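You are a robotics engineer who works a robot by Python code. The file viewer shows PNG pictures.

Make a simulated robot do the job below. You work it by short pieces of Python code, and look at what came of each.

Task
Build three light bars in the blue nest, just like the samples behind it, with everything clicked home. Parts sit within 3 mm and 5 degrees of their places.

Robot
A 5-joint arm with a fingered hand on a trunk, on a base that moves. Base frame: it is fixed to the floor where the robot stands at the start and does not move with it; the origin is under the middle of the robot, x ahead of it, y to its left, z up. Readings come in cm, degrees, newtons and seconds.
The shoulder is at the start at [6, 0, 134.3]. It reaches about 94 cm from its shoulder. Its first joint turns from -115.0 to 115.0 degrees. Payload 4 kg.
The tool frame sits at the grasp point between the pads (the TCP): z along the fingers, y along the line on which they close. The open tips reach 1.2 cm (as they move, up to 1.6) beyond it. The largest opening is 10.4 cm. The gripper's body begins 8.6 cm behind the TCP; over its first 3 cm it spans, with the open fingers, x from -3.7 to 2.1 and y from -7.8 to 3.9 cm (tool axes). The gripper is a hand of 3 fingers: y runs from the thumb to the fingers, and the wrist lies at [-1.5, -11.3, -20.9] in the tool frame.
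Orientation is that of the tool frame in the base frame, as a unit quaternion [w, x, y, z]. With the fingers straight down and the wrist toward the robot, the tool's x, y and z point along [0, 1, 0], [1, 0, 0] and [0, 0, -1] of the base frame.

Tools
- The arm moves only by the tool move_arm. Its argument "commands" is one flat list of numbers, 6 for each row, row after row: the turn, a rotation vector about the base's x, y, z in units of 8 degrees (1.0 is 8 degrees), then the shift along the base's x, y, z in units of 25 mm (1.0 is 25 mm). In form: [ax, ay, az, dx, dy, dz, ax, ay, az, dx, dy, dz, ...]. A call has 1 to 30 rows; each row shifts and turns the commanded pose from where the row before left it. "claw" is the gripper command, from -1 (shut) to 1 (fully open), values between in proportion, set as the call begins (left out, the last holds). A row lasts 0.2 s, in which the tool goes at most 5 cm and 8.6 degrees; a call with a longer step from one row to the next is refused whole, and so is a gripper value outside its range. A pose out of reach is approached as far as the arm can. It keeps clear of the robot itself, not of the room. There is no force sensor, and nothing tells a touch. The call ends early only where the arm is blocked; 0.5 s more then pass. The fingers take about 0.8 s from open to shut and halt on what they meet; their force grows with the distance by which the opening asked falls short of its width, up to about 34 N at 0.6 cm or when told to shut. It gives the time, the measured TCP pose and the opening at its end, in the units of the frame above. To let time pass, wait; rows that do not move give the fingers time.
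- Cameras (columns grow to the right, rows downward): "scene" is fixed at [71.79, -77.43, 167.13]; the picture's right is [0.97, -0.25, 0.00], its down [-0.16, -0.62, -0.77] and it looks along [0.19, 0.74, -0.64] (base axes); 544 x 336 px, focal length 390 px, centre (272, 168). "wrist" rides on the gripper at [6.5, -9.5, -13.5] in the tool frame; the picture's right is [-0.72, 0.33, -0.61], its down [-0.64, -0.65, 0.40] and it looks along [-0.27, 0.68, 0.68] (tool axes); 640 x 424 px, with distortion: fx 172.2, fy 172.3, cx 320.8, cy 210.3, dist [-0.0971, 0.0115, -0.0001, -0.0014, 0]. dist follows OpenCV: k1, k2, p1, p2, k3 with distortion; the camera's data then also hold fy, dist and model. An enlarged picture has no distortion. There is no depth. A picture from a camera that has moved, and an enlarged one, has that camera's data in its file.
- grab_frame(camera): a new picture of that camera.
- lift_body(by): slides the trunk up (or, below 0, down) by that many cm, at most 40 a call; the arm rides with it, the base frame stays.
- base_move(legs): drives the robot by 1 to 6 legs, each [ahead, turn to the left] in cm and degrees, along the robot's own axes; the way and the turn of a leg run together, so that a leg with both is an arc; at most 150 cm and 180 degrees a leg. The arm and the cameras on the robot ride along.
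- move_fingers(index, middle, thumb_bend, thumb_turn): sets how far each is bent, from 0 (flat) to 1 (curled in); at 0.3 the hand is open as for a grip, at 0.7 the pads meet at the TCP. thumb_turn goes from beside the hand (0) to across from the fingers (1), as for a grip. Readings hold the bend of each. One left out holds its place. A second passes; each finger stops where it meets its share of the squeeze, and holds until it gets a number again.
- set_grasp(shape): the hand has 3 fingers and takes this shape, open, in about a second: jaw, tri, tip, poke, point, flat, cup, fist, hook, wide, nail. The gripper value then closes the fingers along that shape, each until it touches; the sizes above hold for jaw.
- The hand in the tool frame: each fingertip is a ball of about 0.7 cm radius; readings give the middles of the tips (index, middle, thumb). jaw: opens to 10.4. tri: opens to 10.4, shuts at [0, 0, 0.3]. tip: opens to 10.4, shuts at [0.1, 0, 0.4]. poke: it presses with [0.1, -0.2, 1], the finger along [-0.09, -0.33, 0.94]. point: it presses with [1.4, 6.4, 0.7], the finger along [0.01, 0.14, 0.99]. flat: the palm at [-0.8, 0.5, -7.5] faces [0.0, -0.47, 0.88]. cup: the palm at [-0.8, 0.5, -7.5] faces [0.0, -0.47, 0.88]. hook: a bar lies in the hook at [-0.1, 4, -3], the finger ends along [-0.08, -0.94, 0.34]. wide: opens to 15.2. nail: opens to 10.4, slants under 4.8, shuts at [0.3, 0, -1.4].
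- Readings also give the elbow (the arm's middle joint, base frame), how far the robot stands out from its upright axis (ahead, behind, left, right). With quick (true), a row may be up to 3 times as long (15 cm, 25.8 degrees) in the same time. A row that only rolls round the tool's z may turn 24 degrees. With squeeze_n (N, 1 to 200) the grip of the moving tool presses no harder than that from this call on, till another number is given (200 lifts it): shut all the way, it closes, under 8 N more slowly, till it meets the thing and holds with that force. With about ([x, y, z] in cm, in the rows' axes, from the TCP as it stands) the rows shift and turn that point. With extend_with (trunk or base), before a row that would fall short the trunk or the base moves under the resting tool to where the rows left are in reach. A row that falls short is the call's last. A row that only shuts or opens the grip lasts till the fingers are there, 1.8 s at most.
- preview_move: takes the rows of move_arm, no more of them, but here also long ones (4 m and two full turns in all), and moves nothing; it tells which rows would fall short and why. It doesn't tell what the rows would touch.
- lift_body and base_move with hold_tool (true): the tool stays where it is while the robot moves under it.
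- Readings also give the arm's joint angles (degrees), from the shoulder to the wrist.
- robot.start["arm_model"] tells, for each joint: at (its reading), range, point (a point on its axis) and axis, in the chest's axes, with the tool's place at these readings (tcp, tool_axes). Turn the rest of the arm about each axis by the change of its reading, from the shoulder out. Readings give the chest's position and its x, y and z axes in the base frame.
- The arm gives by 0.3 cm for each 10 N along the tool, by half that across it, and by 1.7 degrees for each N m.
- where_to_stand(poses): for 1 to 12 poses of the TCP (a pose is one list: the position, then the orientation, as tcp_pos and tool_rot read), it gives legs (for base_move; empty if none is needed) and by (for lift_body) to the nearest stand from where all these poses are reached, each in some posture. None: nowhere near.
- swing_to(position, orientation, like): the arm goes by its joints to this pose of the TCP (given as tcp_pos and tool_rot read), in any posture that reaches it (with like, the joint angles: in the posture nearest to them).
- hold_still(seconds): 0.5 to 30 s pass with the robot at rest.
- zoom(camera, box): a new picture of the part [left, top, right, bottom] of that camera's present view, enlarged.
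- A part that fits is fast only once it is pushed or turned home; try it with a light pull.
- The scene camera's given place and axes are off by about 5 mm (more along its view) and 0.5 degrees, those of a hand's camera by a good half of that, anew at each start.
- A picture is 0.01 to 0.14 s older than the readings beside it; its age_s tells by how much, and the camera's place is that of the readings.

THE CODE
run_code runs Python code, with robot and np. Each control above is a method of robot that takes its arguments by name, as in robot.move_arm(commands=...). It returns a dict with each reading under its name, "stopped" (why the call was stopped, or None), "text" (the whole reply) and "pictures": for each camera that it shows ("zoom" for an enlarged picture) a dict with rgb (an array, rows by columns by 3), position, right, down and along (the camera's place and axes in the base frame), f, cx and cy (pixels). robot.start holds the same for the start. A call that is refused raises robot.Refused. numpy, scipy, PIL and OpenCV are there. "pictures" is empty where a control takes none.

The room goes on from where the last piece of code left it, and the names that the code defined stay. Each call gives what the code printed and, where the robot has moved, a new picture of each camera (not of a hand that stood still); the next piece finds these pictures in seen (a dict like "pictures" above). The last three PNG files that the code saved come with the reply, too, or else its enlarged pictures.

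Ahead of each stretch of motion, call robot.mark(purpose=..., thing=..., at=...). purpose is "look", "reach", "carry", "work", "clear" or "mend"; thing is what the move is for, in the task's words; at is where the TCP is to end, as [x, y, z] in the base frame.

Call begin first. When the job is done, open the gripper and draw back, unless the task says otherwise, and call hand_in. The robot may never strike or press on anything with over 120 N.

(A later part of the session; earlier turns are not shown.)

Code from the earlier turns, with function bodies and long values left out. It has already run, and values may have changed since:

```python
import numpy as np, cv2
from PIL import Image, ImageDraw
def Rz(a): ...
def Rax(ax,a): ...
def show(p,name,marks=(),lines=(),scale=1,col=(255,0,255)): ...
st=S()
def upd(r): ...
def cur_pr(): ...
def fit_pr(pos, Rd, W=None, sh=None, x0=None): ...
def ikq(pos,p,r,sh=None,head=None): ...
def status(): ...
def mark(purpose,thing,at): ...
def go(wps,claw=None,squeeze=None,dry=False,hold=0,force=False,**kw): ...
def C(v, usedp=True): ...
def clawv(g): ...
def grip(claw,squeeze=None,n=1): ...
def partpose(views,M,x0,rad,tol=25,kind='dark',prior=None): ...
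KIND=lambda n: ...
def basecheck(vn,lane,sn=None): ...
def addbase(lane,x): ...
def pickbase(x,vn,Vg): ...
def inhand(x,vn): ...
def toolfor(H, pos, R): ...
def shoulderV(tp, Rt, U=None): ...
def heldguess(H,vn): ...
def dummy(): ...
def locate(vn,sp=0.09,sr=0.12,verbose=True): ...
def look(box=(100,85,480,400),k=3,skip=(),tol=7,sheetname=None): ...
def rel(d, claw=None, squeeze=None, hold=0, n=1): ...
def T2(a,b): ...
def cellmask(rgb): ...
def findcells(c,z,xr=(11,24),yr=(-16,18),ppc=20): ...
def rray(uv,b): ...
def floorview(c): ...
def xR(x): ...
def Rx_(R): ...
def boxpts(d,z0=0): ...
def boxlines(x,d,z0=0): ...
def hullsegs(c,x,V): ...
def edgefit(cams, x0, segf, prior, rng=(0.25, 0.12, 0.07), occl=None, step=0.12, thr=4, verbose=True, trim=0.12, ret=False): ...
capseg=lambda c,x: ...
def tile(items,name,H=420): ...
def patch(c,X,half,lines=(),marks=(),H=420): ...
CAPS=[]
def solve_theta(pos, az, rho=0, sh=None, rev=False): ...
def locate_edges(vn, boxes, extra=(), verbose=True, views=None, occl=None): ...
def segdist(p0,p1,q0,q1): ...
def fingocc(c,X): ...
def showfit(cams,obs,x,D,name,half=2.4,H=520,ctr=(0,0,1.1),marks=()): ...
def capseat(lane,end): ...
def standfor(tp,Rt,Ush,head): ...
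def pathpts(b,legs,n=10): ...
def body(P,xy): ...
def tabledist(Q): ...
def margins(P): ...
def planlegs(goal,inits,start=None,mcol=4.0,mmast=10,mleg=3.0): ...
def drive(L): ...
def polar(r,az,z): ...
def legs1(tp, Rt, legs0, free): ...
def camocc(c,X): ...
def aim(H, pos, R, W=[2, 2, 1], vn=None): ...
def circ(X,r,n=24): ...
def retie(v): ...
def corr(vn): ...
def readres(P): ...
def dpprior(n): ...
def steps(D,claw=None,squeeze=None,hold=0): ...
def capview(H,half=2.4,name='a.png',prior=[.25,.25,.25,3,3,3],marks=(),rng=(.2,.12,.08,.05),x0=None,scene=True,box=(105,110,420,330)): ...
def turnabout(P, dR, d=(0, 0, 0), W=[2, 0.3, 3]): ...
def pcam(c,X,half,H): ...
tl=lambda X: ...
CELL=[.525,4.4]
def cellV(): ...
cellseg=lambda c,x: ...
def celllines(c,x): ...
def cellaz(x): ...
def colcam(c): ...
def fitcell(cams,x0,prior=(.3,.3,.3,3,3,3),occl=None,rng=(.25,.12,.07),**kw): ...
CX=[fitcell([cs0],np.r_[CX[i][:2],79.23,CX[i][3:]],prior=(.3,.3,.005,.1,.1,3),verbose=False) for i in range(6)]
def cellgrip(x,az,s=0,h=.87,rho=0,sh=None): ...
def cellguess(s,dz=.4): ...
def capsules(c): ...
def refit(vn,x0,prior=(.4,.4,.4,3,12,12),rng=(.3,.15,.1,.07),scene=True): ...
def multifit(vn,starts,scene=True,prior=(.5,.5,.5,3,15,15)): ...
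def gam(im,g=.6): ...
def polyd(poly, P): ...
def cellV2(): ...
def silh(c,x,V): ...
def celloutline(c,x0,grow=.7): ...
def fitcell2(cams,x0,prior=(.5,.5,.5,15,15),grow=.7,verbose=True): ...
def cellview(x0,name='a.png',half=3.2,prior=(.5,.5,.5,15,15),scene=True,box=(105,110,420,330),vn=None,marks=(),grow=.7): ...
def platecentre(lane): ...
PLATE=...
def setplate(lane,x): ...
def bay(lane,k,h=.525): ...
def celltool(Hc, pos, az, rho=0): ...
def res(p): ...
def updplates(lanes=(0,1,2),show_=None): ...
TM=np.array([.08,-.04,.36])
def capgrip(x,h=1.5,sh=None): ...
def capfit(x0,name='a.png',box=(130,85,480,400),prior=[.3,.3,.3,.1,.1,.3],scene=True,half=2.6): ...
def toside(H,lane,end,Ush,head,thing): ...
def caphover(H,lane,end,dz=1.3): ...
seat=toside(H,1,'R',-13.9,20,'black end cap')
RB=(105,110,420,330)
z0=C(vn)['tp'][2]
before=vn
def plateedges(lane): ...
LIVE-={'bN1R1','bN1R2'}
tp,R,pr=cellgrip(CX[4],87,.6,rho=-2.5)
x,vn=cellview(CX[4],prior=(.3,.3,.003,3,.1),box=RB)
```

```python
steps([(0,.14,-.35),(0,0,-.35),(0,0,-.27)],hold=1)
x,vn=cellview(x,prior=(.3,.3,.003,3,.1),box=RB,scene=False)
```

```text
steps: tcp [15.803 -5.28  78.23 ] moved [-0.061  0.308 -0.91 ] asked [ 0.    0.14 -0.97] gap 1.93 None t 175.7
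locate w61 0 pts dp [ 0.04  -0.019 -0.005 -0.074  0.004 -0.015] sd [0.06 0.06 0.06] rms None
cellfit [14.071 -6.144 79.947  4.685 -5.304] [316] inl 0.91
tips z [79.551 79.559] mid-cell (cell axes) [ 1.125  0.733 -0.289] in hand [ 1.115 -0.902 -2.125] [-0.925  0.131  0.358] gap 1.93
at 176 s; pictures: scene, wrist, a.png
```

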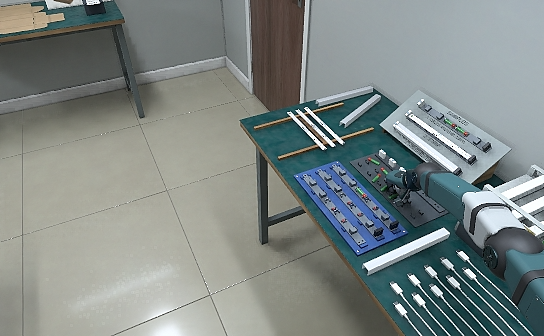

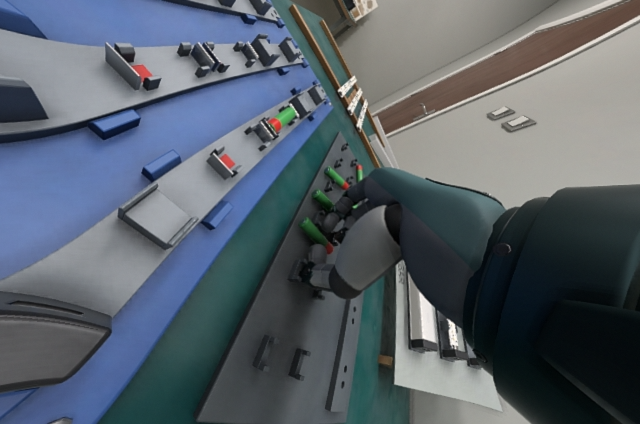

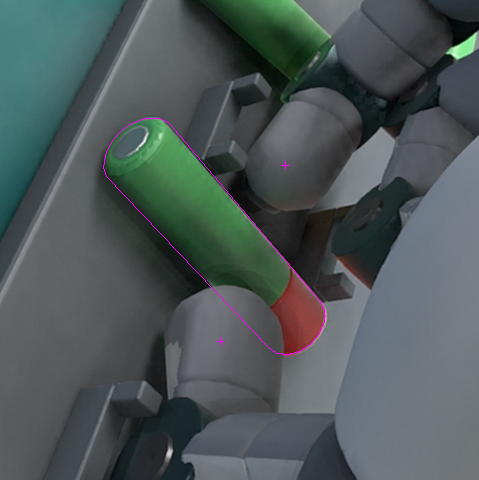

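```python
src=open('lib18.py').read()
src=src.replace("    def res(p):\n        r=[]","    def res(p,k):\n        r=[]").replace("r.append(d*(1 if c['cam']=='wrist' else 1.0))","r.append(np.sign(d)*k*np.sqrt(np.log1p((d/k)**2))*(.45 if c['cam']=='wrist' else .8))").replace("4*(p-p0)","2*(p-p0)")
src=src.replace("p=least_squares(res,p0,loss='soft_l1',f_scale=2,diff_step=None,x_scale=[.1,.1,.1,2,2]).x","p=least_squares(res,p0,args=(4,),x_scale=[.1,.1,.1,2,2]).x").replace("s=least_squares(res,p,loss='cauchy',f_scale=1.0,x_scale=[.1,.1,.1,2,2])","s=least_squares(res,p,args=(1.2,),x_scale=[.1,.1,.1,2,2])").replace("np.abs(s.fun)<1.5","np.abs(s.fun)<.6")
open('lib18.py','w').write(src); exec(src); CELL[:]=(.512,4.39)
x,_=cellview(CX[4],prior=(.3,.3,.003,3,.1),vn=vn,scene=False)
grip(-1,5)
mark('carry','cell',bay(1,0))
steps([(0,0,.8),(0,0,.8),(0,0,.8)])
x,vn=cellview(cellguess(.6,.45),prior=(.3,.15,.1,4,8),box=RB); Hc=inhand(x,vn)
```

```text
cellfit [14.706 -5.445 79.23  -0.724  0.025] [315] inl 0.85
tips z [79.551 79.559] mid-cell (cell axes) [0.394 0.126 0.324] in hand [ 0.74  -0.2   -1.247] [-0.963  0.041  0.268] gap 1.93
grip: tcp [15.803 -5.28  78.25 ] gap 0.68 tips [[0.37, 0.89, -1.37], [-0.78, -0.39, -5.17], [0.33, -1.29, -1.62]] None t 177.0
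steps: tcp [15.858 -5.312 80.66 ] moved [ 0.055 -0.031  2.41 ] asked [0.  0.  2.4] gap 0.62 None t 178.1
locate w62 0 pts dp [ 0.124  0.066  0.038 -0.021  0.012  0.081] sd [0.06 0.06 0.06] rms None
cellfit [14.76  -5.424 81.393 -5.514  4.596] [382, 101] inl 0.69
tips z [81.879 81.95 ] mid-cell (cell axes) [ 0.31  -0.169  0.499] in hand [ 0.728 -0.067 -1.005] [-0.981 -0.04   0.188] gap 0.62
at 178 s; pictures: scene, wrist, a.png
```

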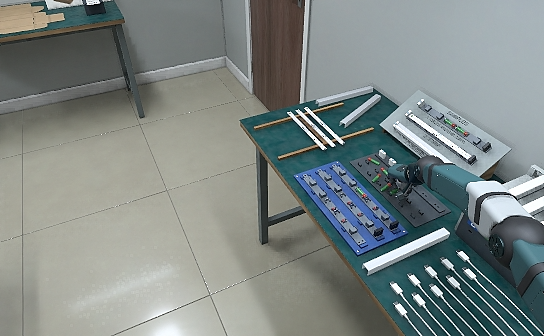

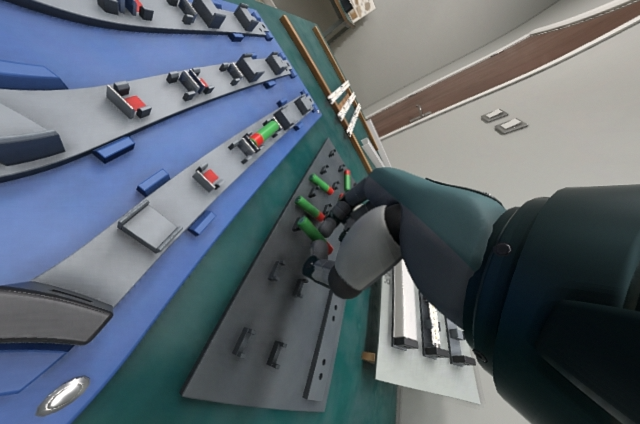

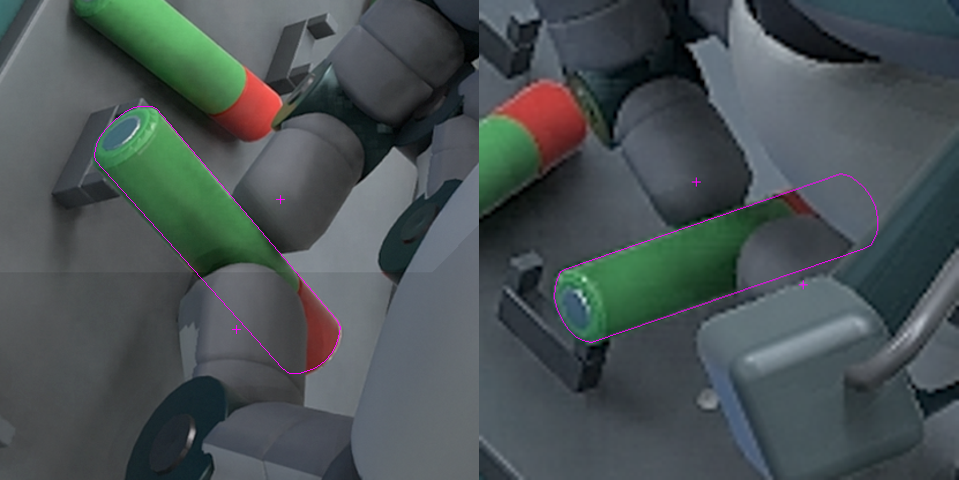

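```python
def tofront(Hc,lane,k,Ush=-46,head=92,droop=0.):
    Hn=(np.array([Hc[0][0]+.08,-.14,-.87]),Rax([0,1,0],droop)@np.array([[-1,0,0],[0,1,0],[0,0,-1.]]))
    tp,Rt=celltool(Hn,bay(lane,k),-90+PLATE[lane][5]); b,sh=standfor(tp,Rt,Ush,head); pr,e=fit_pr(tp,Rt,sh=sh); print(tp,b,sh,pr,ikq(tp,*pr,sh=sh,head=head))
    dv=b[1]-st.base[1]; L=planlegs(b,[[(-25,75-st.base[2]),(dv*.6,41),(dv*.5,-24)]],mcol=min(4.3,margins(st.base[None])[0][0]-.3),mmast=9)
    mark('carry','cell',tp)
    go([(st.p+[-1,-2,3],53,-15),(polar(47,st.base[2]+58,87),53,-10)],v=3.5,blend=3,acc=1.0)
    drive(L); pr,e=fit_pr(tp,Rt); print(pr,e,st.gap)
    go([(polar(46,60,88),53,-6),(polar(47,17,87),*pr),(tp+[0,0,4.5],*pr),(tp+[0,0,1.5],*pr,2)],cyl=True,v=4.8,w=8.3,blend=3,acc=1.2)
    return Hn
FB=(110,90,480,400)
Hn=tofront(Hc,1,0,droop=2)
SKIP=['c0','n2']
x,vn=cellview(lambda v:heldguess((Hn[0],Rax([0,1,0],-5)@Hn[1]),v),prior=(.2,.2,.15,3,8),box=FB); Hc=inhand(x,vn); print(x[:3]-bay(1,0))
```

```text
[-0.447 -1.291 79.216] [-45.791  -6.71   92.   ] [-46.     -0.714 112.33 ] [52.952 -3.331] (array([ 94.371,  42.575, 129.606, -29.228,  -3.331]), np.float64(36.33453152396361))
legs [[-23.49, 55.5], [41.82, 33.45], [51.95, -16.77]] cost 8.0 margins [np.float64(4.3), np.float64(8.5), np.float64(35.2)]
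go 13 rows: tcp [ -4.353 -34.484  86.89 ] err [-0.149 -0.036 -0.11 ] [0.093 0.026 0.298] gap 0.58 stop None
["joints allow a turn about the tool's z of: [0.0, 0.0]"]
drive: base [-47.059  -6.56   93.13 ] err [-1.261  0.149  1.12 ] sh [-47.459  -0.633 112.373] t 188.8 None []
[52.952 -3.351] [-0.006  0.    -0.004] 0.45
go 30 rows: tcp [-0.174 -1.128 80.48 ] err [ 0.273  0.164 -0.236] [ 0.216  0.014 -0.267] gap 0.45 stop None
["joints allow a turn about the tool's z of: [0.0, 0.0]"]
locate w63 7 pts dp [-0.042  0.138  0.084 -0.002  0.047  0.059] sd [0.011 0.019 0.008] rms 0.25
cellfit [ -0.349  -0.332  81.438 -88.949  -3.193] [280, 102] inl 0.82
tips z [81.959 82.035] mid-cell (cell axes) [ 0.383 -0.049  0.581] in hand [ 0.708 -0.117 -0.95 ] [-0.996  0.015  0.088] gap 0.45
[0.242 0.122 1.381]
at 195 s; pictures: scene, wrist, a.png
```

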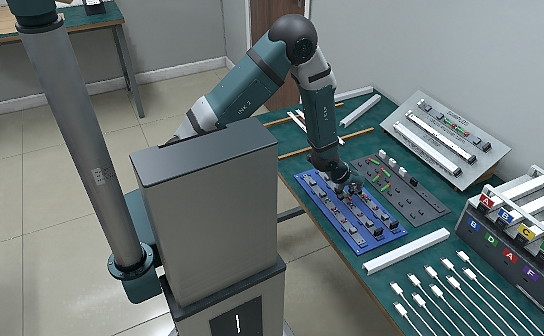

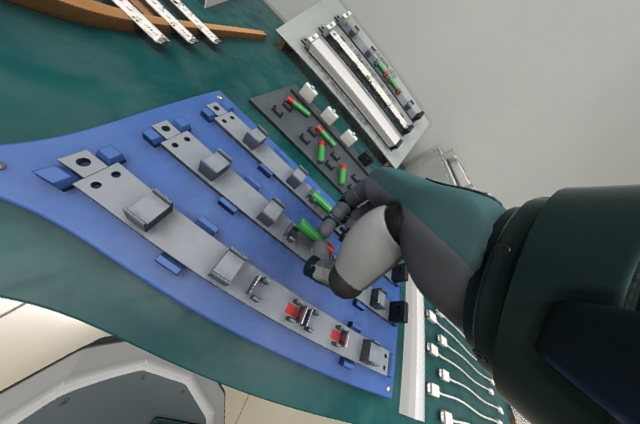

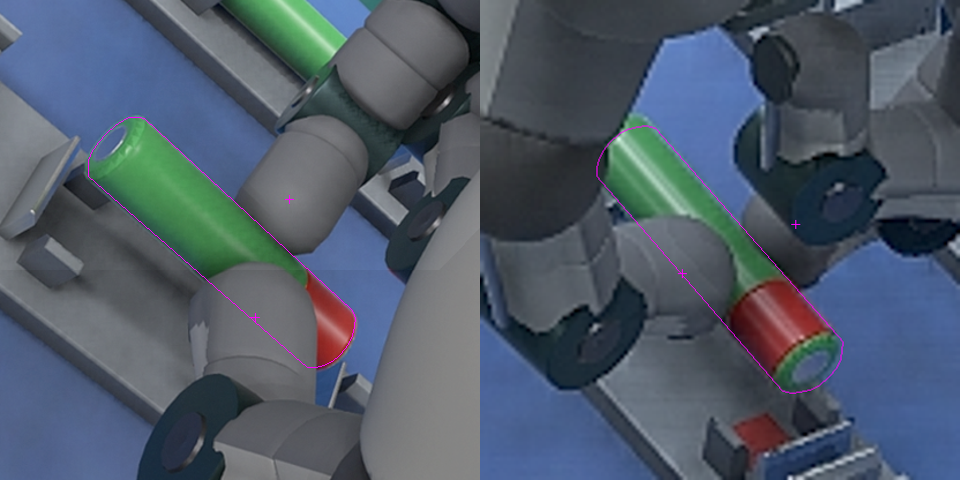

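```python
B=bay(1,0); d=B-x[:3]
mark('work','cell',st.p+d)
steps([(d[0],d[1],-.35),(0,0,-.35)],hold=1)
x,vn=cellview(lambda v:heldguess(Hc,v),prior=(.08,.08,.08,3,5),box=FB); Hc=inhand(x,vn); print(x[:3]-B)
```

```text
steps: tcp [-0.493 -1.299 80.01 ] moved [-0.32  -0.171 -0.47 ] asked [-0.242 -0.122 -0.7  ] gap 0.45 None t 196.0
locate w64 12 pts dp [-0.061 -0.004 -0.087 -0.064  0.049  0.007] sd [0.005 0.009 0.006] rms 0.55
cellfit [ -0.579  -0.503  80.936 -89.414  -2.912] [308, 87] inl 0.84
tips z [81.441 81.518] mid-cell (cell axes) [ 0.401 -0.027  0.565] in hand [ 0.723 -0.137 -0.966] [-0.996  0.009  0.085] gap 0.45
[ 0.012 -0.049  0.879]
at 196 s; pictures: scene, wrist, a.png
```

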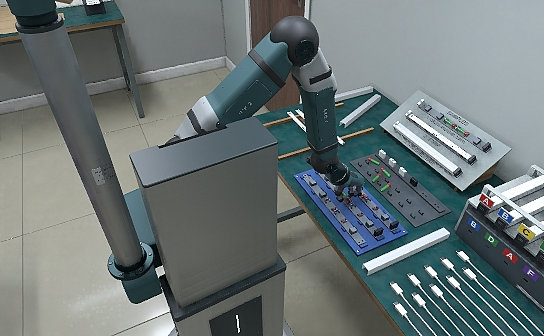

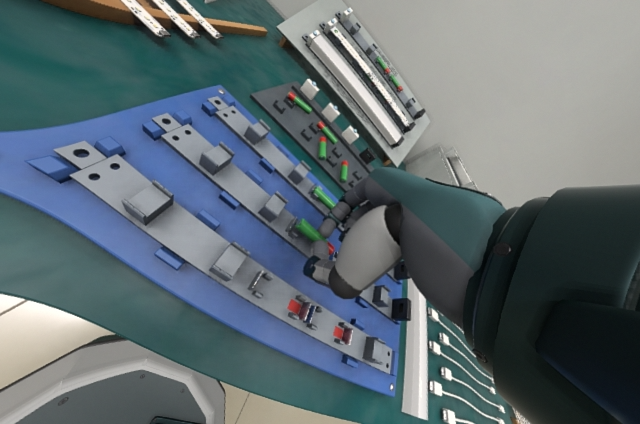

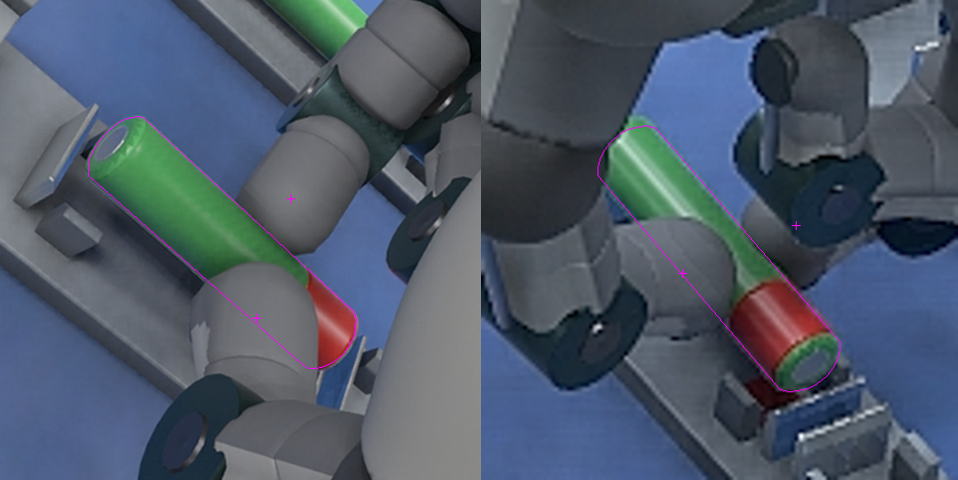

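```python
import inspect, glob
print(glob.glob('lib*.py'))
status()
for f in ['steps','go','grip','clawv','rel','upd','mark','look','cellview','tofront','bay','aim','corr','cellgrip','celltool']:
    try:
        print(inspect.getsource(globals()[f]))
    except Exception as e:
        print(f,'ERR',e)
```

```text
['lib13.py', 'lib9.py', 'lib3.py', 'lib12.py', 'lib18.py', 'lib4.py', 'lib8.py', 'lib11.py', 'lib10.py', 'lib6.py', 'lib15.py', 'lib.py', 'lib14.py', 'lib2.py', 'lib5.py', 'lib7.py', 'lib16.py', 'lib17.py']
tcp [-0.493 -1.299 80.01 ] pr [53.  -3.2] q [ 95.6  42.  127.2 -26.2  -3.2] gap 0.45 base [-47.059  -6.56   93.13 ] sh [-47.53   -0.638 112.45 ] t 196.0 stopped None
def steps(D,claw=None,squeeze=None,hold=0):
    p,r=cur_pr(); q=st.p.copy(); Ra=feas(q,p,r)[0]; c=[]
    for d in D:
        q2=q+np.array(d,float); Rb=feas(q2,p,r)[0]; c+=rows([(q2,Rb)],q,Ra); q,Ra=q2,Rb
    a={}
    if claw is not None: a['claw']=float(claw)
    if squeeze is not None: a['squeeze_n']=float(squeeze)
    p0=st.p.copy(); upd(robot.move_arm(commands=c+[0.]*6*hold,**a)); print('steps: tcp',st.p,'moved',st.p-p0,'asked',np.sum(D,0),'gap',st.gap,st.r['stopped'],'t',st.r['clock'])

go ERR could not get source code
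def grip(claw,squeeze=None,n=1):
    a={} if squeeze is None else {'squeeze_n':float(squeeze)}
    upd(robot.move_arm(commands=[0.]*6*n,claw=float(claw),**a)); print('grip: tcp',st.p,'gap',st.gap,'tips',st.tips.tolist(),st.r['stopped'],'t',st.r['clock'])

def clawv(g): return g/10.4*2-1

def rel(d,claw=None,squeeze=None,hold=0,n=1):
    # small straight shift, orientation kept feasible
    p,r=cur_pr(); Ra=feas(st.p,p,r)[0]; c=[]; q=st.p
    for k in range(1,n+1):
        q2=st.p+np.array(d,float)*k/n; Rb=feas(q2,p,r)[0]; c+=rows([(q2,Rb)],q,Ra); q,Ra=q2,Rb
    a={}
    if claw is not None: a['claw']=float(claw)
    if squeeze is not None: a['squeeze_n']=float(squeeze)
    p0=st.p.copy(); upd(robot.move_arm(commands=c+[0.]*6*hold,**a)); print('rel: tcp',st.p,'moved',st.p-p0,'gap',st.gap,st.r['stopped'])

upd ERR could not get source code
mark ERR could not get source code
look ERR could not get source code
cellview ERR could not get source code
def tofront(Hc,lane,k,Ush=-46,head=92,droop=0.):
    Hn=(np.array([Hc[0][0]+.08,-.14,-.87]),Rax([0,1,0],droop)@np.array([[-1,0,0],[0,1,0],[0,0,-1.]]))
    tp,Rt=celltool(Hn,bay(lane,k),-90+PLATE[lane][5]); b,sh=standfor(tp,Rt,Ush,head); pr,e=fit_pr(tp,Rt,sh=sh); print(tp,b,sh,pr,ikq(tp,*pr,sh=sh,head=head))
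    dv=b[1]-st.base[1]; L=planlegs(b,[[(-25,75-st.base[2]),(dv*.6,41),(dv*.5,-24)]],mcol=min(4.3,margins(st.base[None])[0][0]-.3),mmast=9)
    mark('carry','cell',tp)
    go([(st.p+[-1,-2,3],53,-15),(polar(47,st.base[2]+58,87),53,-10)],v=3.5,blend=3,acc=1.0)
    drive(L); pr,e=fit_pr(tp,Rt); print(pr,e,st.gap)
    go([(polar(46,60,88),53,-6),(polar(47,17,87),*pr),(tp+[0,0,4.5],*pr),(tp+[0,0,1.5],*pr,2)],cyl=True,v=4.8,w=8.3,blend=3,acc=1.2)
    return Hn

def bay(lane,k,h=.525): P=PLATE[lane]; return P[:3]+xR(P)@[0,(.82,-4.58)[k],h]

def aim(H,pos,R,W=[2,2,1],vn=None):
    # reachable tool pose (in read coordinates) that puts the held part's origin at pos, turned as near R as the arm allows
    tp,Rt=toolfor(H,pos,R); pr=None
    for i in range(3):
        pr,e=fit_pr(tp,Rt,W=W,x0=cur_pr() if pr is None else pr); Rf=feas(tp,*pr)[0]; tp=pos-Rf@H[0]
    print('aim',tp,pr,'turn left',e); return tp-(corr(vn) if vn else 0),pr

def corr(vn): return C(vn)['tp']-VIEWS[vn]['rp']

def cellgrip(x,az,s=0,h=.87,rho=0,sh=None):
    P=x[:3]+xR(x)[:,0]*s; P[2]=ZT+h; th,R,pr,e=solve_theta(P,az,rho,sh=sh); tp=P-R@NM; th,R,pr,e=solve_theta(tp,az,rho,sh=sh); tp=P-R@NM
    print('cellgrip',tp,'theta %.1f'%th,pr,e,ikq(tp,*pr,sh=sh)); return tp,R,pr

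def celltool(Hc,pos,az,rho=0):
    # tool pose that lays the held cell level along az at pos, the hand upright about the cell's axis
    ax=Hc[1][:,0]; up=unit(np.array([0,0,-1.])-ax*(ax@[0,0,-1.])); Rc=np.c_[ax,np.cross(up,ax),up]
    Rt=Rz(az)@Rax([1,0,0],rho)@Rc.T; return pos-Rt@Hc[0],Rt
at 196 s; pictures: none, as the robot has not moved
```

```python
import os
B=bay(1,0)
x,vn=cellview(lambda v: heldguess(Hc,v),box=FB,marks=[B])
print('x-B',x[:3]-B,cellaz(x))
g=robot.grab_frame(camera='scene')['pictures']['scene']
Image.fromarray(g['rgb']).resize((1360,840),Image.BICUBIC).save('b.png')
c=C(vn); gam(show(c,None,[B]),.8).save('c.png')
print(B,Hc,sorted(LIVE))
```

```text
locate w65 12 pts dp [-0.061 -0.005 -0.087 -0.063  0.05   0.007] sd [0.005 0.009 0.006] rms 0.54
cellfit [ -0.642  -0.466  81.016 -88.633  -3.771] [305, 89] inl 0.83
tips z [81.441 81.518] mid-cell (cell axes) [0.436 0.029 0.493] in hand [ 0.757 -0.199 -1.048] [-0.995  0.022  0.1  ] gap 0.45
x-B [-0.051 -0.012  0.959] (np.float64(-88.63288143139974), np.float64(-3.771051859578742))
[-0.591 -0.454 80.057] (array([ 0.723, -0.137, -0.966]), array([[-0.996,  0.009, -0.085],
       [ 0.009,  1.   , -0.   ],
       [ 0.085, -0.001, -0.996]])) ['bN0L1', 'bN0L2', 'bN0R1', 'bN0R2', 'bN0T', 'bN1L1', 'bN1L2', 'bN1T', 'bN2L1', 'bN2L2', 'bN2T', 'c0', 'c1', 'c2', 'g0', 'g1', 'g2', 'n1', 'n2', 'n3', 'n4']
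at 196 s; pictures: a.png, b.png, c.png
```

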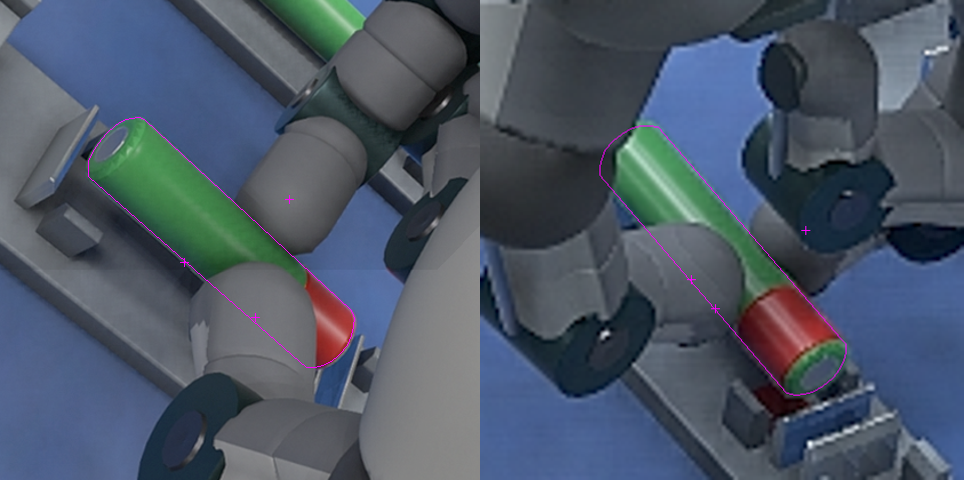

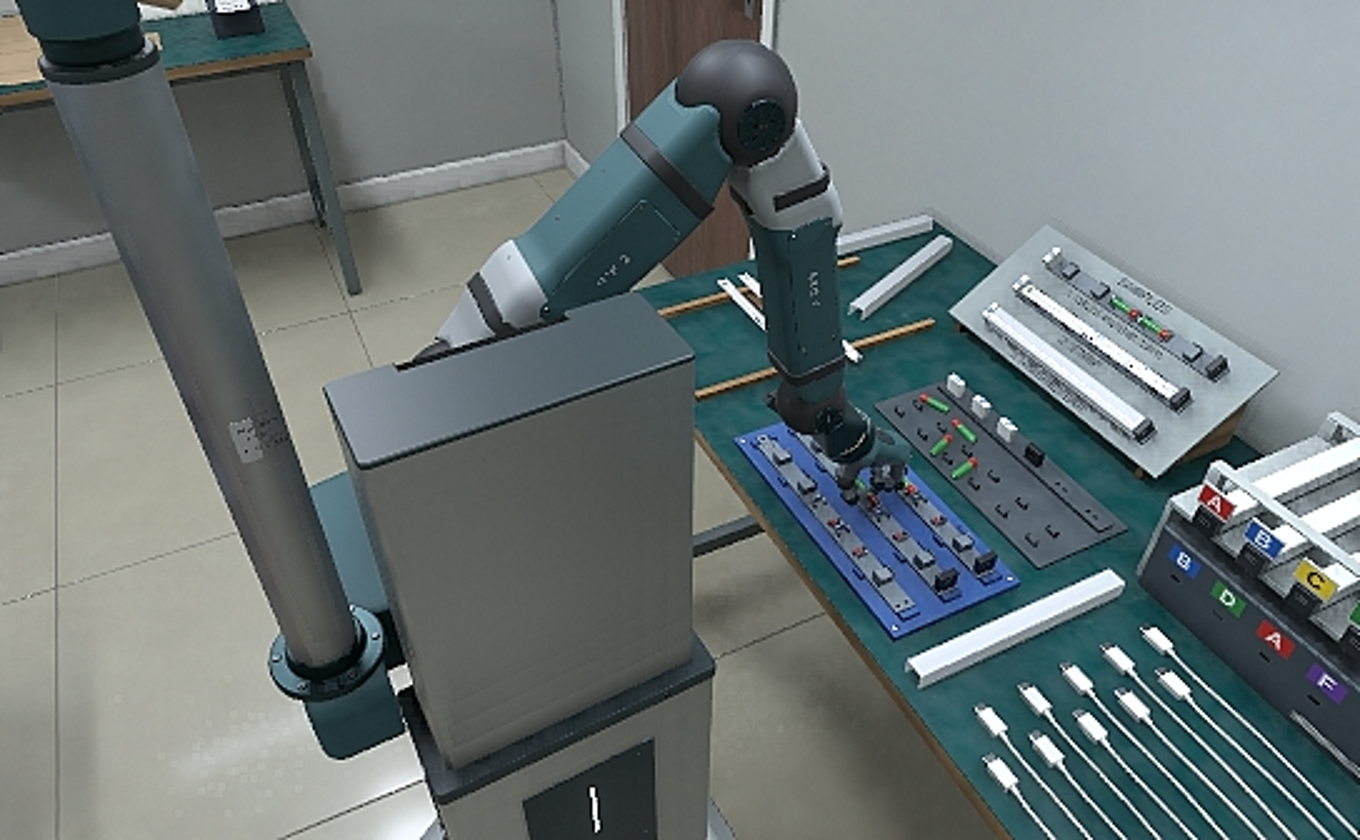

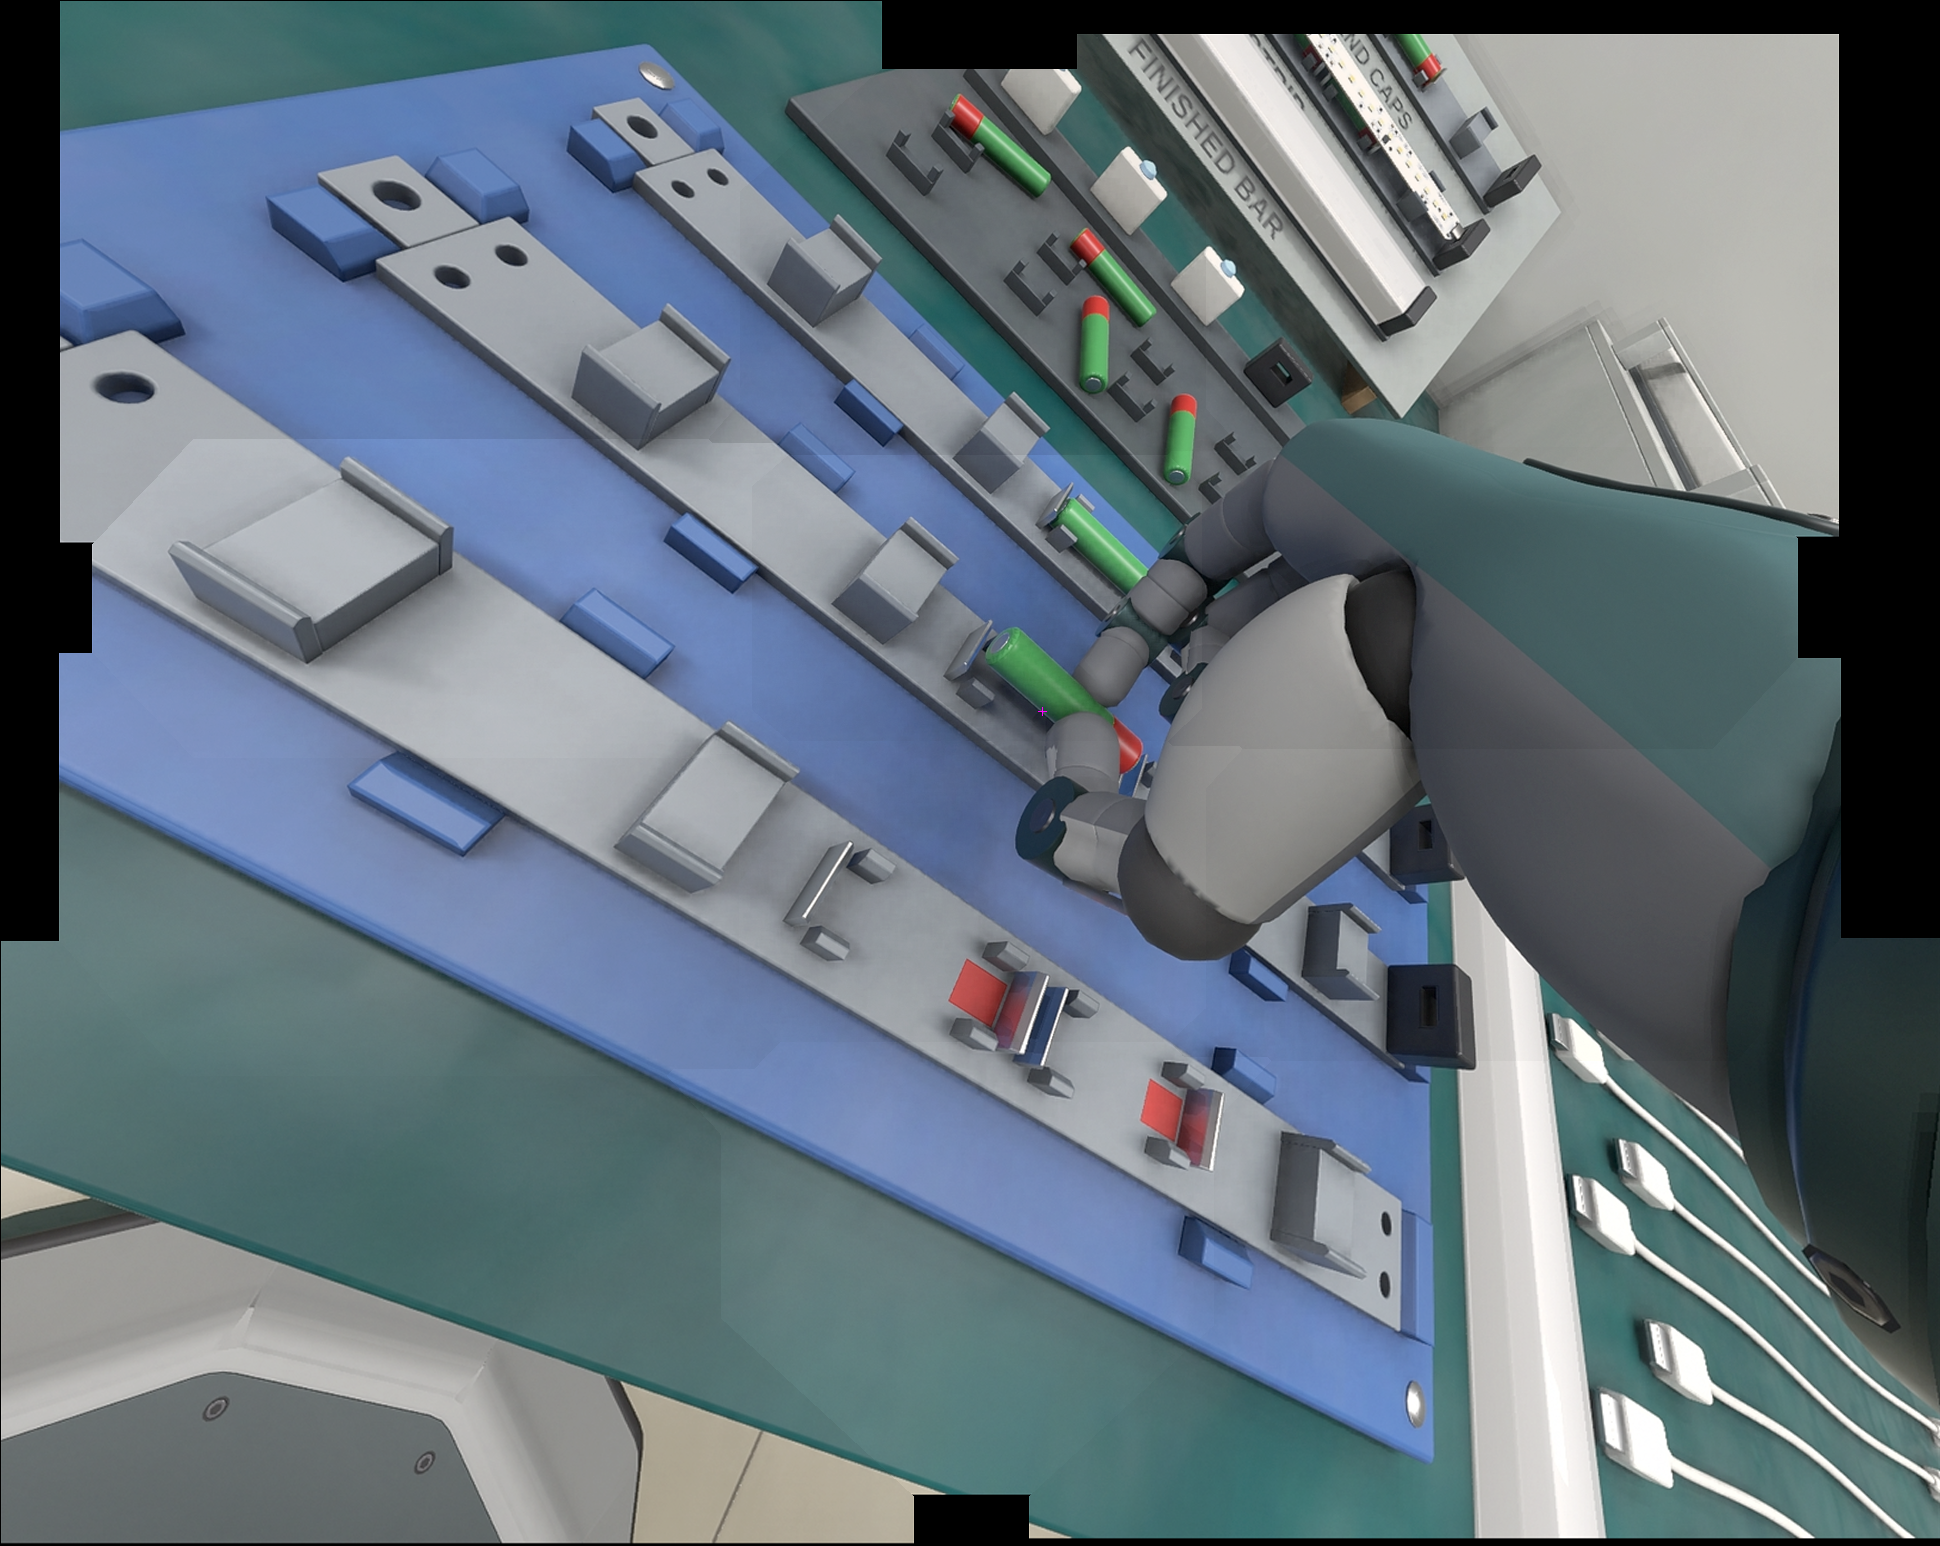

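```python
mark('work','cell',st.p+[0,0,-1.0])
steps([(0.02,0.03,-.3),(0,0,-.3),(0,0,-.3)],hold=1)
x,vn=cellview(lambda v: heldguess(Hc,v),box=FB,marks=[B])
print('x-B',x[:3]-B,cellaz(x))
```

```text
steps: tcp [-0.405 -1.214 79.3  ] moved [ 0.088  0.084 -0.71 ] asked [ 0.02  0.03 -0.9 ] gap 0.55 None t 196.9
locate w66 12 pts dp [ 0.076  0.079 -0.024  0.012 -0.015 -0.037] sd [0.005 0.009 0.006] rms 1.06
cellfit [ -0.642  -0.443  80.432 -89.248  -7.305] [355, 106] inl 0.78
tips z [80.7   80.832] mid-cell (cell axes) [ 0.428 -0.04   0.391] in hand [ 0.76  -0.156 -1.208] [-0.987  0.011  0.161] gap 0.55
x-B [-0.052  0.011  0.376] (np.float64(-89.2483887582536), np.float64(-7.304651247678567))
at 197 s; pictures: scene, wrist, a.png
```

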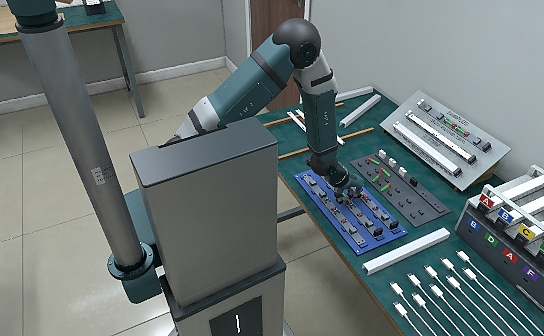

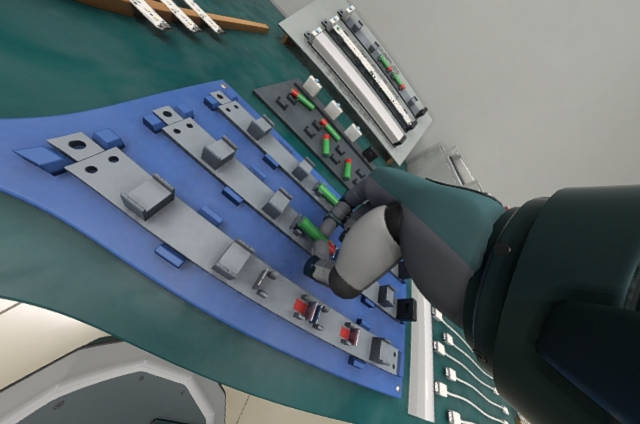

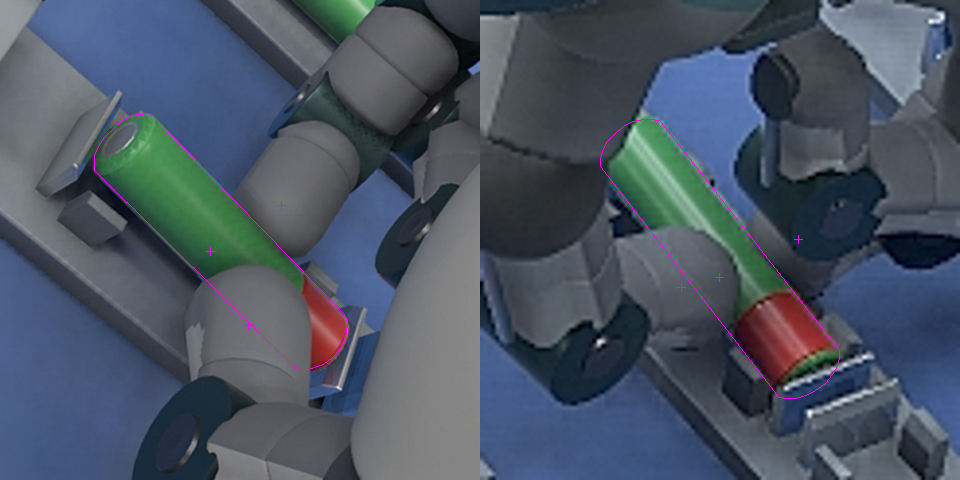

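```python
zc=st.p[2]
steps([(0,0,0)]+[(0,0,-.25)]*4,claw=-1,squeeze=25,hold=2)
x,vn=cellview(np.r_[B+[0,0,.1],x[3:]],box=FB,marks=[B])
print('x-B',x[:3]-B,cellaz(x),st.tips)
```

```text
steps: tcp [-0.499 -1.124 78.8  ] moved [-0.094  0.09  -0.5  ] asked [ 0.  0. -1.] gap 0.55 None t 198.3
locate w67 12 pts dp [-0.064  0.003 -0.085  0.002 -0.007 -0.037] sd [0.006 0.011 0.006] rms 2.11
dropped ['bN1L1', 'bN1L2', 'bN1T']
locate w67 9 pts dp [-0.063  0.025 -0.08  -0.025 -0.013 -0.058] sd [0.005 0.009 0.005] rms 0.57
cellfit [ -0.469  -0.47   80.064 -89.709  -1.433] [328, 101] inl 0.82
tips z [80.253 80.47 ] mid-cell (cell axes) [ 0.343 -0.171  0.306] in hand [ 0.716  0.002 -1.333] [-0.998  0.006  0.057] gap 0.55
x-B [ 0.122 -0.016  0.007] (np.float64(-89.70887505097444), np.float64(-1.4334476833057592)) [[ 0.47  0.69 -1.51]
 [-0.82 -0.18 -5.89]
 [ 0.24 -1.02 -1.73]]
at 198 s; pictures: scene, wrist, a.png
```

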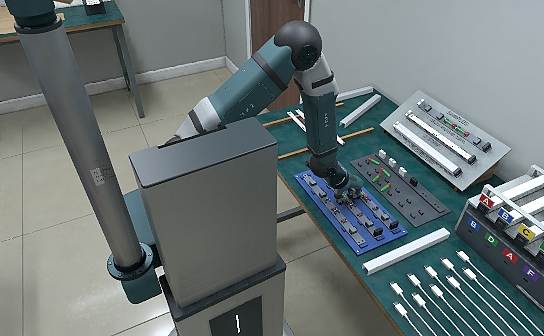

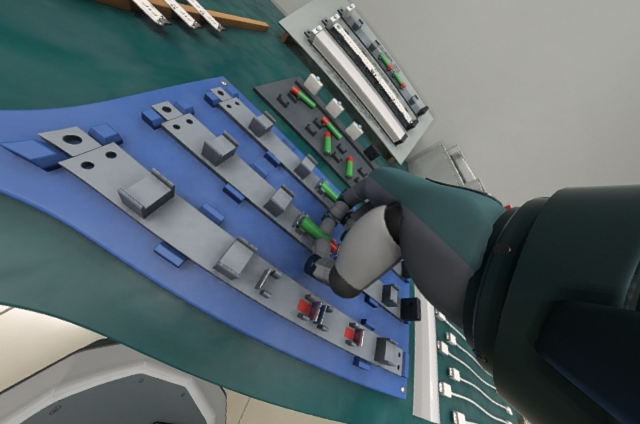

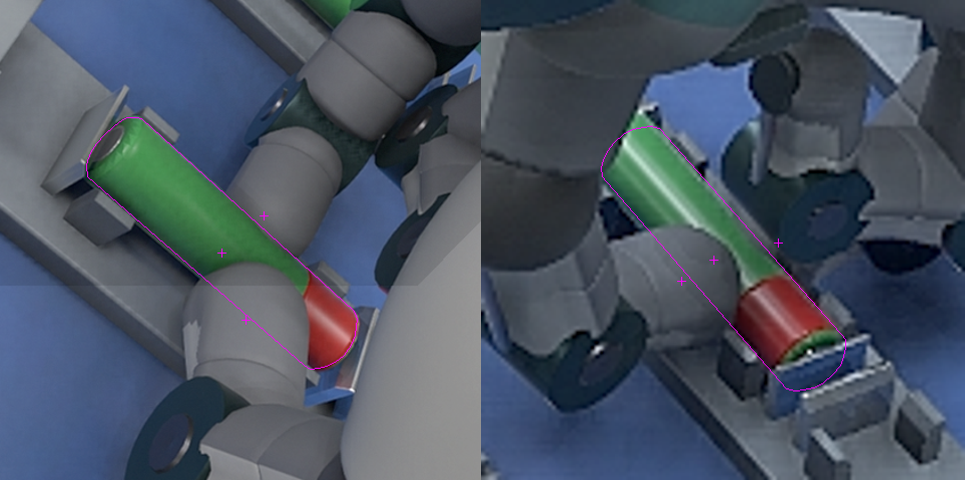

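```python
def cellpress(x,vn,sprung):
    # open, rise over the cell, shut and press its top
    c0=corr(vn); tgt=x[:3]-st.R@np.array([.31,-.1,-1.32])-c0; d=tgt-st.p; z0=st.p[2]-sprung
    steps([(0,0,sprung*.5),(0,0,sprung*.5)],claw=clawv(1.7),hold=2)
    d=tgt-st.p; up=80.72-(z0+sprung)
    steps([(0,0,up*.3),(d[0]*.3,d[1]*.3,up*.4),(d[0]*.7,d[1]*.7,up*.3)])
    steps([(0,0,0)],claw=-1,squeeze=34)
    d=tgt-st.p
    steps([(d[0]*.7,d[1]*.7,-.5),(0,0,-.5),(0,0,-.4),(0,0,-.3),(0,0,-.3)],hold=2)
    print('commanded z 78.72, sprung',st.p[2]-78.72)
cellpress(x,vn,0.69)
x2,vn=cellview(x,box=FB,marks=[B]); print('x-B',x2[:3]-B,cellaz(x2),st.tips)
```

```text
steps: tcp [-0.523 -1.242 78.87 ] moved [-0.023 -0.118  0.07 ] asked [0.   0.   0.69] gap 1.61 None t 199.6
steps: tcp [-0.333 -0.698 80.58 ] moved [0.19  0.543 1.71 ] asked [0.125 0.523 1.92 ] gap 1.73 None t 200.7
steps: tcp [-0.331 -0.689 80.57 ] moved [ 0.002  0.01  -0.01 ] asked [0 0 0] gap 0.01 None t 202.0
steps: tcp [-0.249 -0.736 79.79 ] moved [ 0.082 -0.047 -0.78 ] asked [-0.047 -0.021 -2.   ] gap 0.01 None t 203.5
commanded z 78.72, sprung 1.0700000000000074
locate w68 11 pts dp [-0.072  0.048 -0.007  0.063 -0.124  0.188] sd [0.009 0.015 0.008] rms 2.71
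dropped ['bN2L1', 'bN2L2', 'bN2T']
locate w68 8 pts dp [-0.064  0.041 -0.019  0.031 -0.104  0.144] sd [0.008 0.015 0.008] rms 0.96
cellfit [ -0.567  -0.464  80.082 -84.663  -3.99 ] [236, 73] inl 0.67
tips z [81.133 81.229] mid-cell (cell axes) [-0.175  0.075  1.089] in hand [ 0.22  -0.292 -0.469] [-0.992  0.082  0.098] gap 0.01
x-B [ 0.024 -0.01   0.025] (np.float64(-84.66295141717221), np.float64(-3.989826354292203)) [[ 0.38  0.26 -1.52]
 [-0.75 -0.23 -5.86]
 [ 0.21 -0.69 -1.62]]
at 204 s; pictures: scene, wrist, a.png
```

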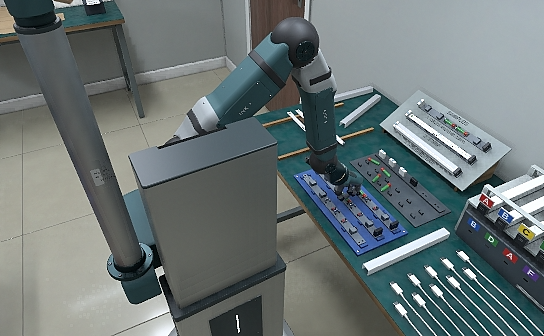

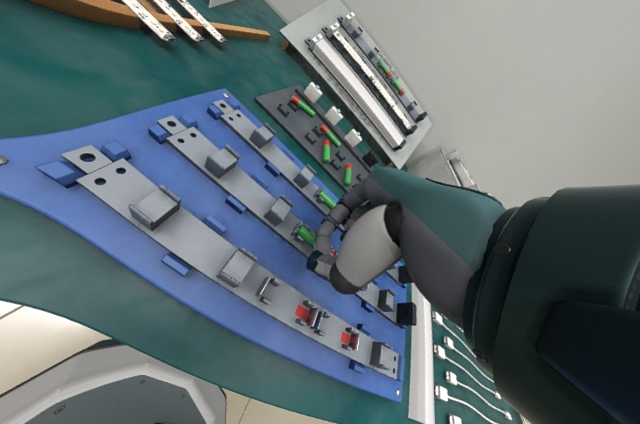

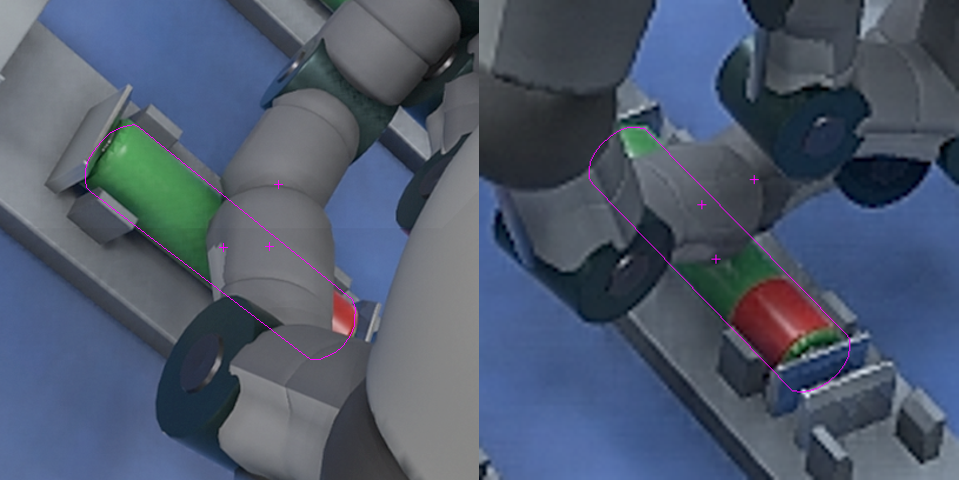

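```python
tp,R,pr,th=capgrip(CAPS[3]); print(CAPS[3],tp,pr,th,TM,ikq(tp,*pr))
# check the placing from the side with this grip
Hn=(R.T@(CAPS[3][:3]-tp),R.T@xR(CAPS[3])); seat=capseat(0,'R'); t2,Rt=toolfor(Hn,seat,Rz(90+PLATE[0][5]))
for Ush,head in[(-9,10),(-11,15),(-12,20),(-13,20)]:
    b,sh=standfor(t2,Rt,Ush,head); p2,e=fit_pr(t2,Rt,sh=sh); print(Ush,head,b,sh,p2,ikq(t2,*p2,sh=sh,head=head),[m.round(1) for m in margins(b[None])])
dummy()
```

```text
[23.386 -3.878 79.4   -0.001 -0.001  0.212] [23.426 -3.94  81.264] [52.904 -4.751] 2.8577020174721506 [ 0.08 -0.04  0.36] (array([96.606, 62.968, 71.557,  8.38 , -4.751]), np.float64(60.67834150692191))
-9 10 [-14.909 -83.9    10.   ] [ -9.    -82.858 112.325] [52.905 -4.749] (array([-76.538,  56.944,  84.406,   1.555,  -4.749]), np.float64(56.4383644308732)) [array([2.6]), array([35.5]), array([101.9])]
-11 15 [ -16.796 -117.497   15.   ] [ -11.    -115.944  112.325] [52.905 -4.749] (None, np.float64(89.25607887944783)) [array([3.2]), array([46.8]), array([135.6])]
-12 20 [ -17.638 -134.54    20.   ] [ -12.    -132.487  112.325] [52.905 -4.748] (None, np.float64(105.74193414252194)) [array([2.8]), array([60.1]), array([152.6])]
-13 20 [ -18.638 -151.083   20.   ] [ -13.    -149.031  112.325] [52.905 -4.748] (None, np.float64(122.25145717613711)) [array([3.8]), array([74.5]), array([169.2])]
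at 204 s; pictures: a.png
```

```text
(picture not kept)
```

```python
for shv in[(-8.8,-79),(-8.7,-77),(-9.5,-77),(-9.5,-74),(-10,-76)]:
    sh=np.array([*shv,112.4]); p2,e=fit_pr(t2,Rt,W=[2,2,1],sh=sh); print(shv,'cap',p2,e)
    for az in(94,99,104):
        print('   ',az,end=' '); cellgrip(CX[3],az,.7,rho=-2.5,sh=sh)
for h in(0,4,8):
    b=np.array([-8.8-6*np.cos(np.radians(h)),-77-6*np.sin(np.radians(h)),h]); print(h,[m.round(1) for m in margins(b[None])])
print(st.r['trunk travel left (down, up)'])
print(CX)
dummy()
```

```text
(-8.8, -79) cap [52.905 -4.766] [-0.    -0.004 -0.011]
    94 cellgrip [15.83  -0.741 78.263] theta 18.0 [ 47.091 -27.017] [0.002 0.006 0.005] (None, np.float64(70.29289207152122))
    99 cellgrip [15.919 -0.674 78.32 ] theta 22.8 [ 45.176 -33.317] [0.002 0.005 0.005] (array([ 20.077,  95.032,  14.017,  26.128, -33.317]), np.float64(69.79217037269784))
    104 cellgrip [16.007 -0.589 78.393] theta 28.1 [ 42.639 -39.819] [0.002 0.005 0.005] (array([ 19.823,  88.508,  28.069,  16.063, -39.819]), np.float64(69.14047831024622))
(-8.7, -77) cap [52.905 -4.775] [-0.001 -0.009 -0.025]
    94 cellgrip [15.837 -0.741 78.267] theta 18.4 [ 46.972 -27.463] [0.002 0.005 0.005] (array([ 20.664,  83.917,  35.589,  17.466, -27.463]), np.float64(68.36415672668211))
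    99 cellgrip [15.927 -0.673 78.324] theta 23.2 [ 45.02  -33.767] [0.002 0.005 0.005] (array([ 20.411,  82.44 ,  39.408,  13.173, -33.767]), np.float64(67.85699914426071))
    104 cellgrip [16.015 -0.587 78.399] theta 28.5 [ 42.437 -40.278] [0.002 0.005 0.005] (array([ 20.151,  80.948,  43.68 ,   7.808, -40.278]), np.float64(67.20036801778737))
(-9.5, -77) cap [52.906 -5.068] [-0.013 -0.186 -0.523]
    94 cellgrip [15.849 -0.74  78.273] theta 18.9 [ 46.785 -28.144] [0.002 0.005 0.005] (array([ 21.183,  84.734,  33.991,  18.06 , -28.144]), np.float64(68.55381936536938))
    99 cellgrip [15.939 -0.671 78.332] theta 23.7 [ 44.771 -34.467] [0.002 0.005 0.005] (array([ 20.93 ,  83.094,  38.166,  13.512, -34.467]), np.float64(68.03020662623007))
    104 cellgrip [16.028 -0.584 78.409] theta 29.2 [ 42.107 -41.008] [0.002 0.005 0.005] (array([ 20.67 ,  81.484,  42.721,   7.902, -41.008]), np.float64(67.35599865851998))
(-9.5, -74) cap [52.906 -5.155] [-0.017 -0.238 -0.668]
    94 cellgrip [15.863 -0.739 78.28 ] theta 19.5 [ 46.539 -29.009] [0.002 0.005 0.005] (array([ 21.841,  76.232,  51.739,   8.568, -29.009]), np.float64(65.7087285619069))
    99 cellgrip [15.954 -0.669 78.341] theta 24.4 [ 44.45  -35.346] [0.002 0.005 0.005] (array([ 21.578,  75.48 ,  54.275,   4.695, -35.346]), np.float64(65.17173360352281))
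    104 cellgrip [16.044 -0.581 78.421] theta 29.9 [ 41.688 -41.911] [0.002 0.005 0.005] (array([ 21.308,  74.718,  57.311,  -0.341, -41.911]), np.float64(64.48678545851847))
(-10, -76) cap [52.907 -5.282] [-0.024 -0.314 -0.886]
    94 cellgrip [15.861 -0.74  78.279] theta 19.4 [ 46.584 -28.854] [0.002 0.005 0.005] (array([ 21.723,  81.693,  40.306,  14.585, -28.854]), np.float64(67.7267355604017))
    99 cellgrip [15.951 -0.669 78.339] theta 24.3 [ 44.506 -35.195] [0.002 0.005 0.005] (array([ 21.467,  80.452,  43.754,  10.3  , -35.195]), np.float64(67.18827845552974))
    104 cellgrip [16.041 -0.581 78.419] theta 29.8 [ 41.758 -41.763] [0.002 0.005 0.005] (array([ 21.204,  79.199,  47.689,   4.869, -41.763]), np.float64(66.49937958338923))
0 [array([5.1]), array([39.5]), array([95.])]
4 [array([4.]), array([38.2]), array([95.4])]
8 [array([3.]), array([36.9]), array([95.8])]
[-63.7, 35.3]
[array([ 19.309,  11.497,  79.23 ,   0.01 ,  -0.009, 108.883]), array([19.293,  4.94 , 79.23 ,  0.004, -0.001, 88.58 ]), array([14.565,  3.92 , 79.23 ,  0.002, -0.01 , 23.259]), array([14.535, -1.074, 79.23 ,  0.003, -0.015, 14.224]), array([14.57 , -5.461, 79.23 , -0.002, -0.002,  0.248]), array([ 17.716, -10.885,  79.23 ,   0.   ,  -0.009, -16.474])]
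at 204 s; pictures: a.png
```

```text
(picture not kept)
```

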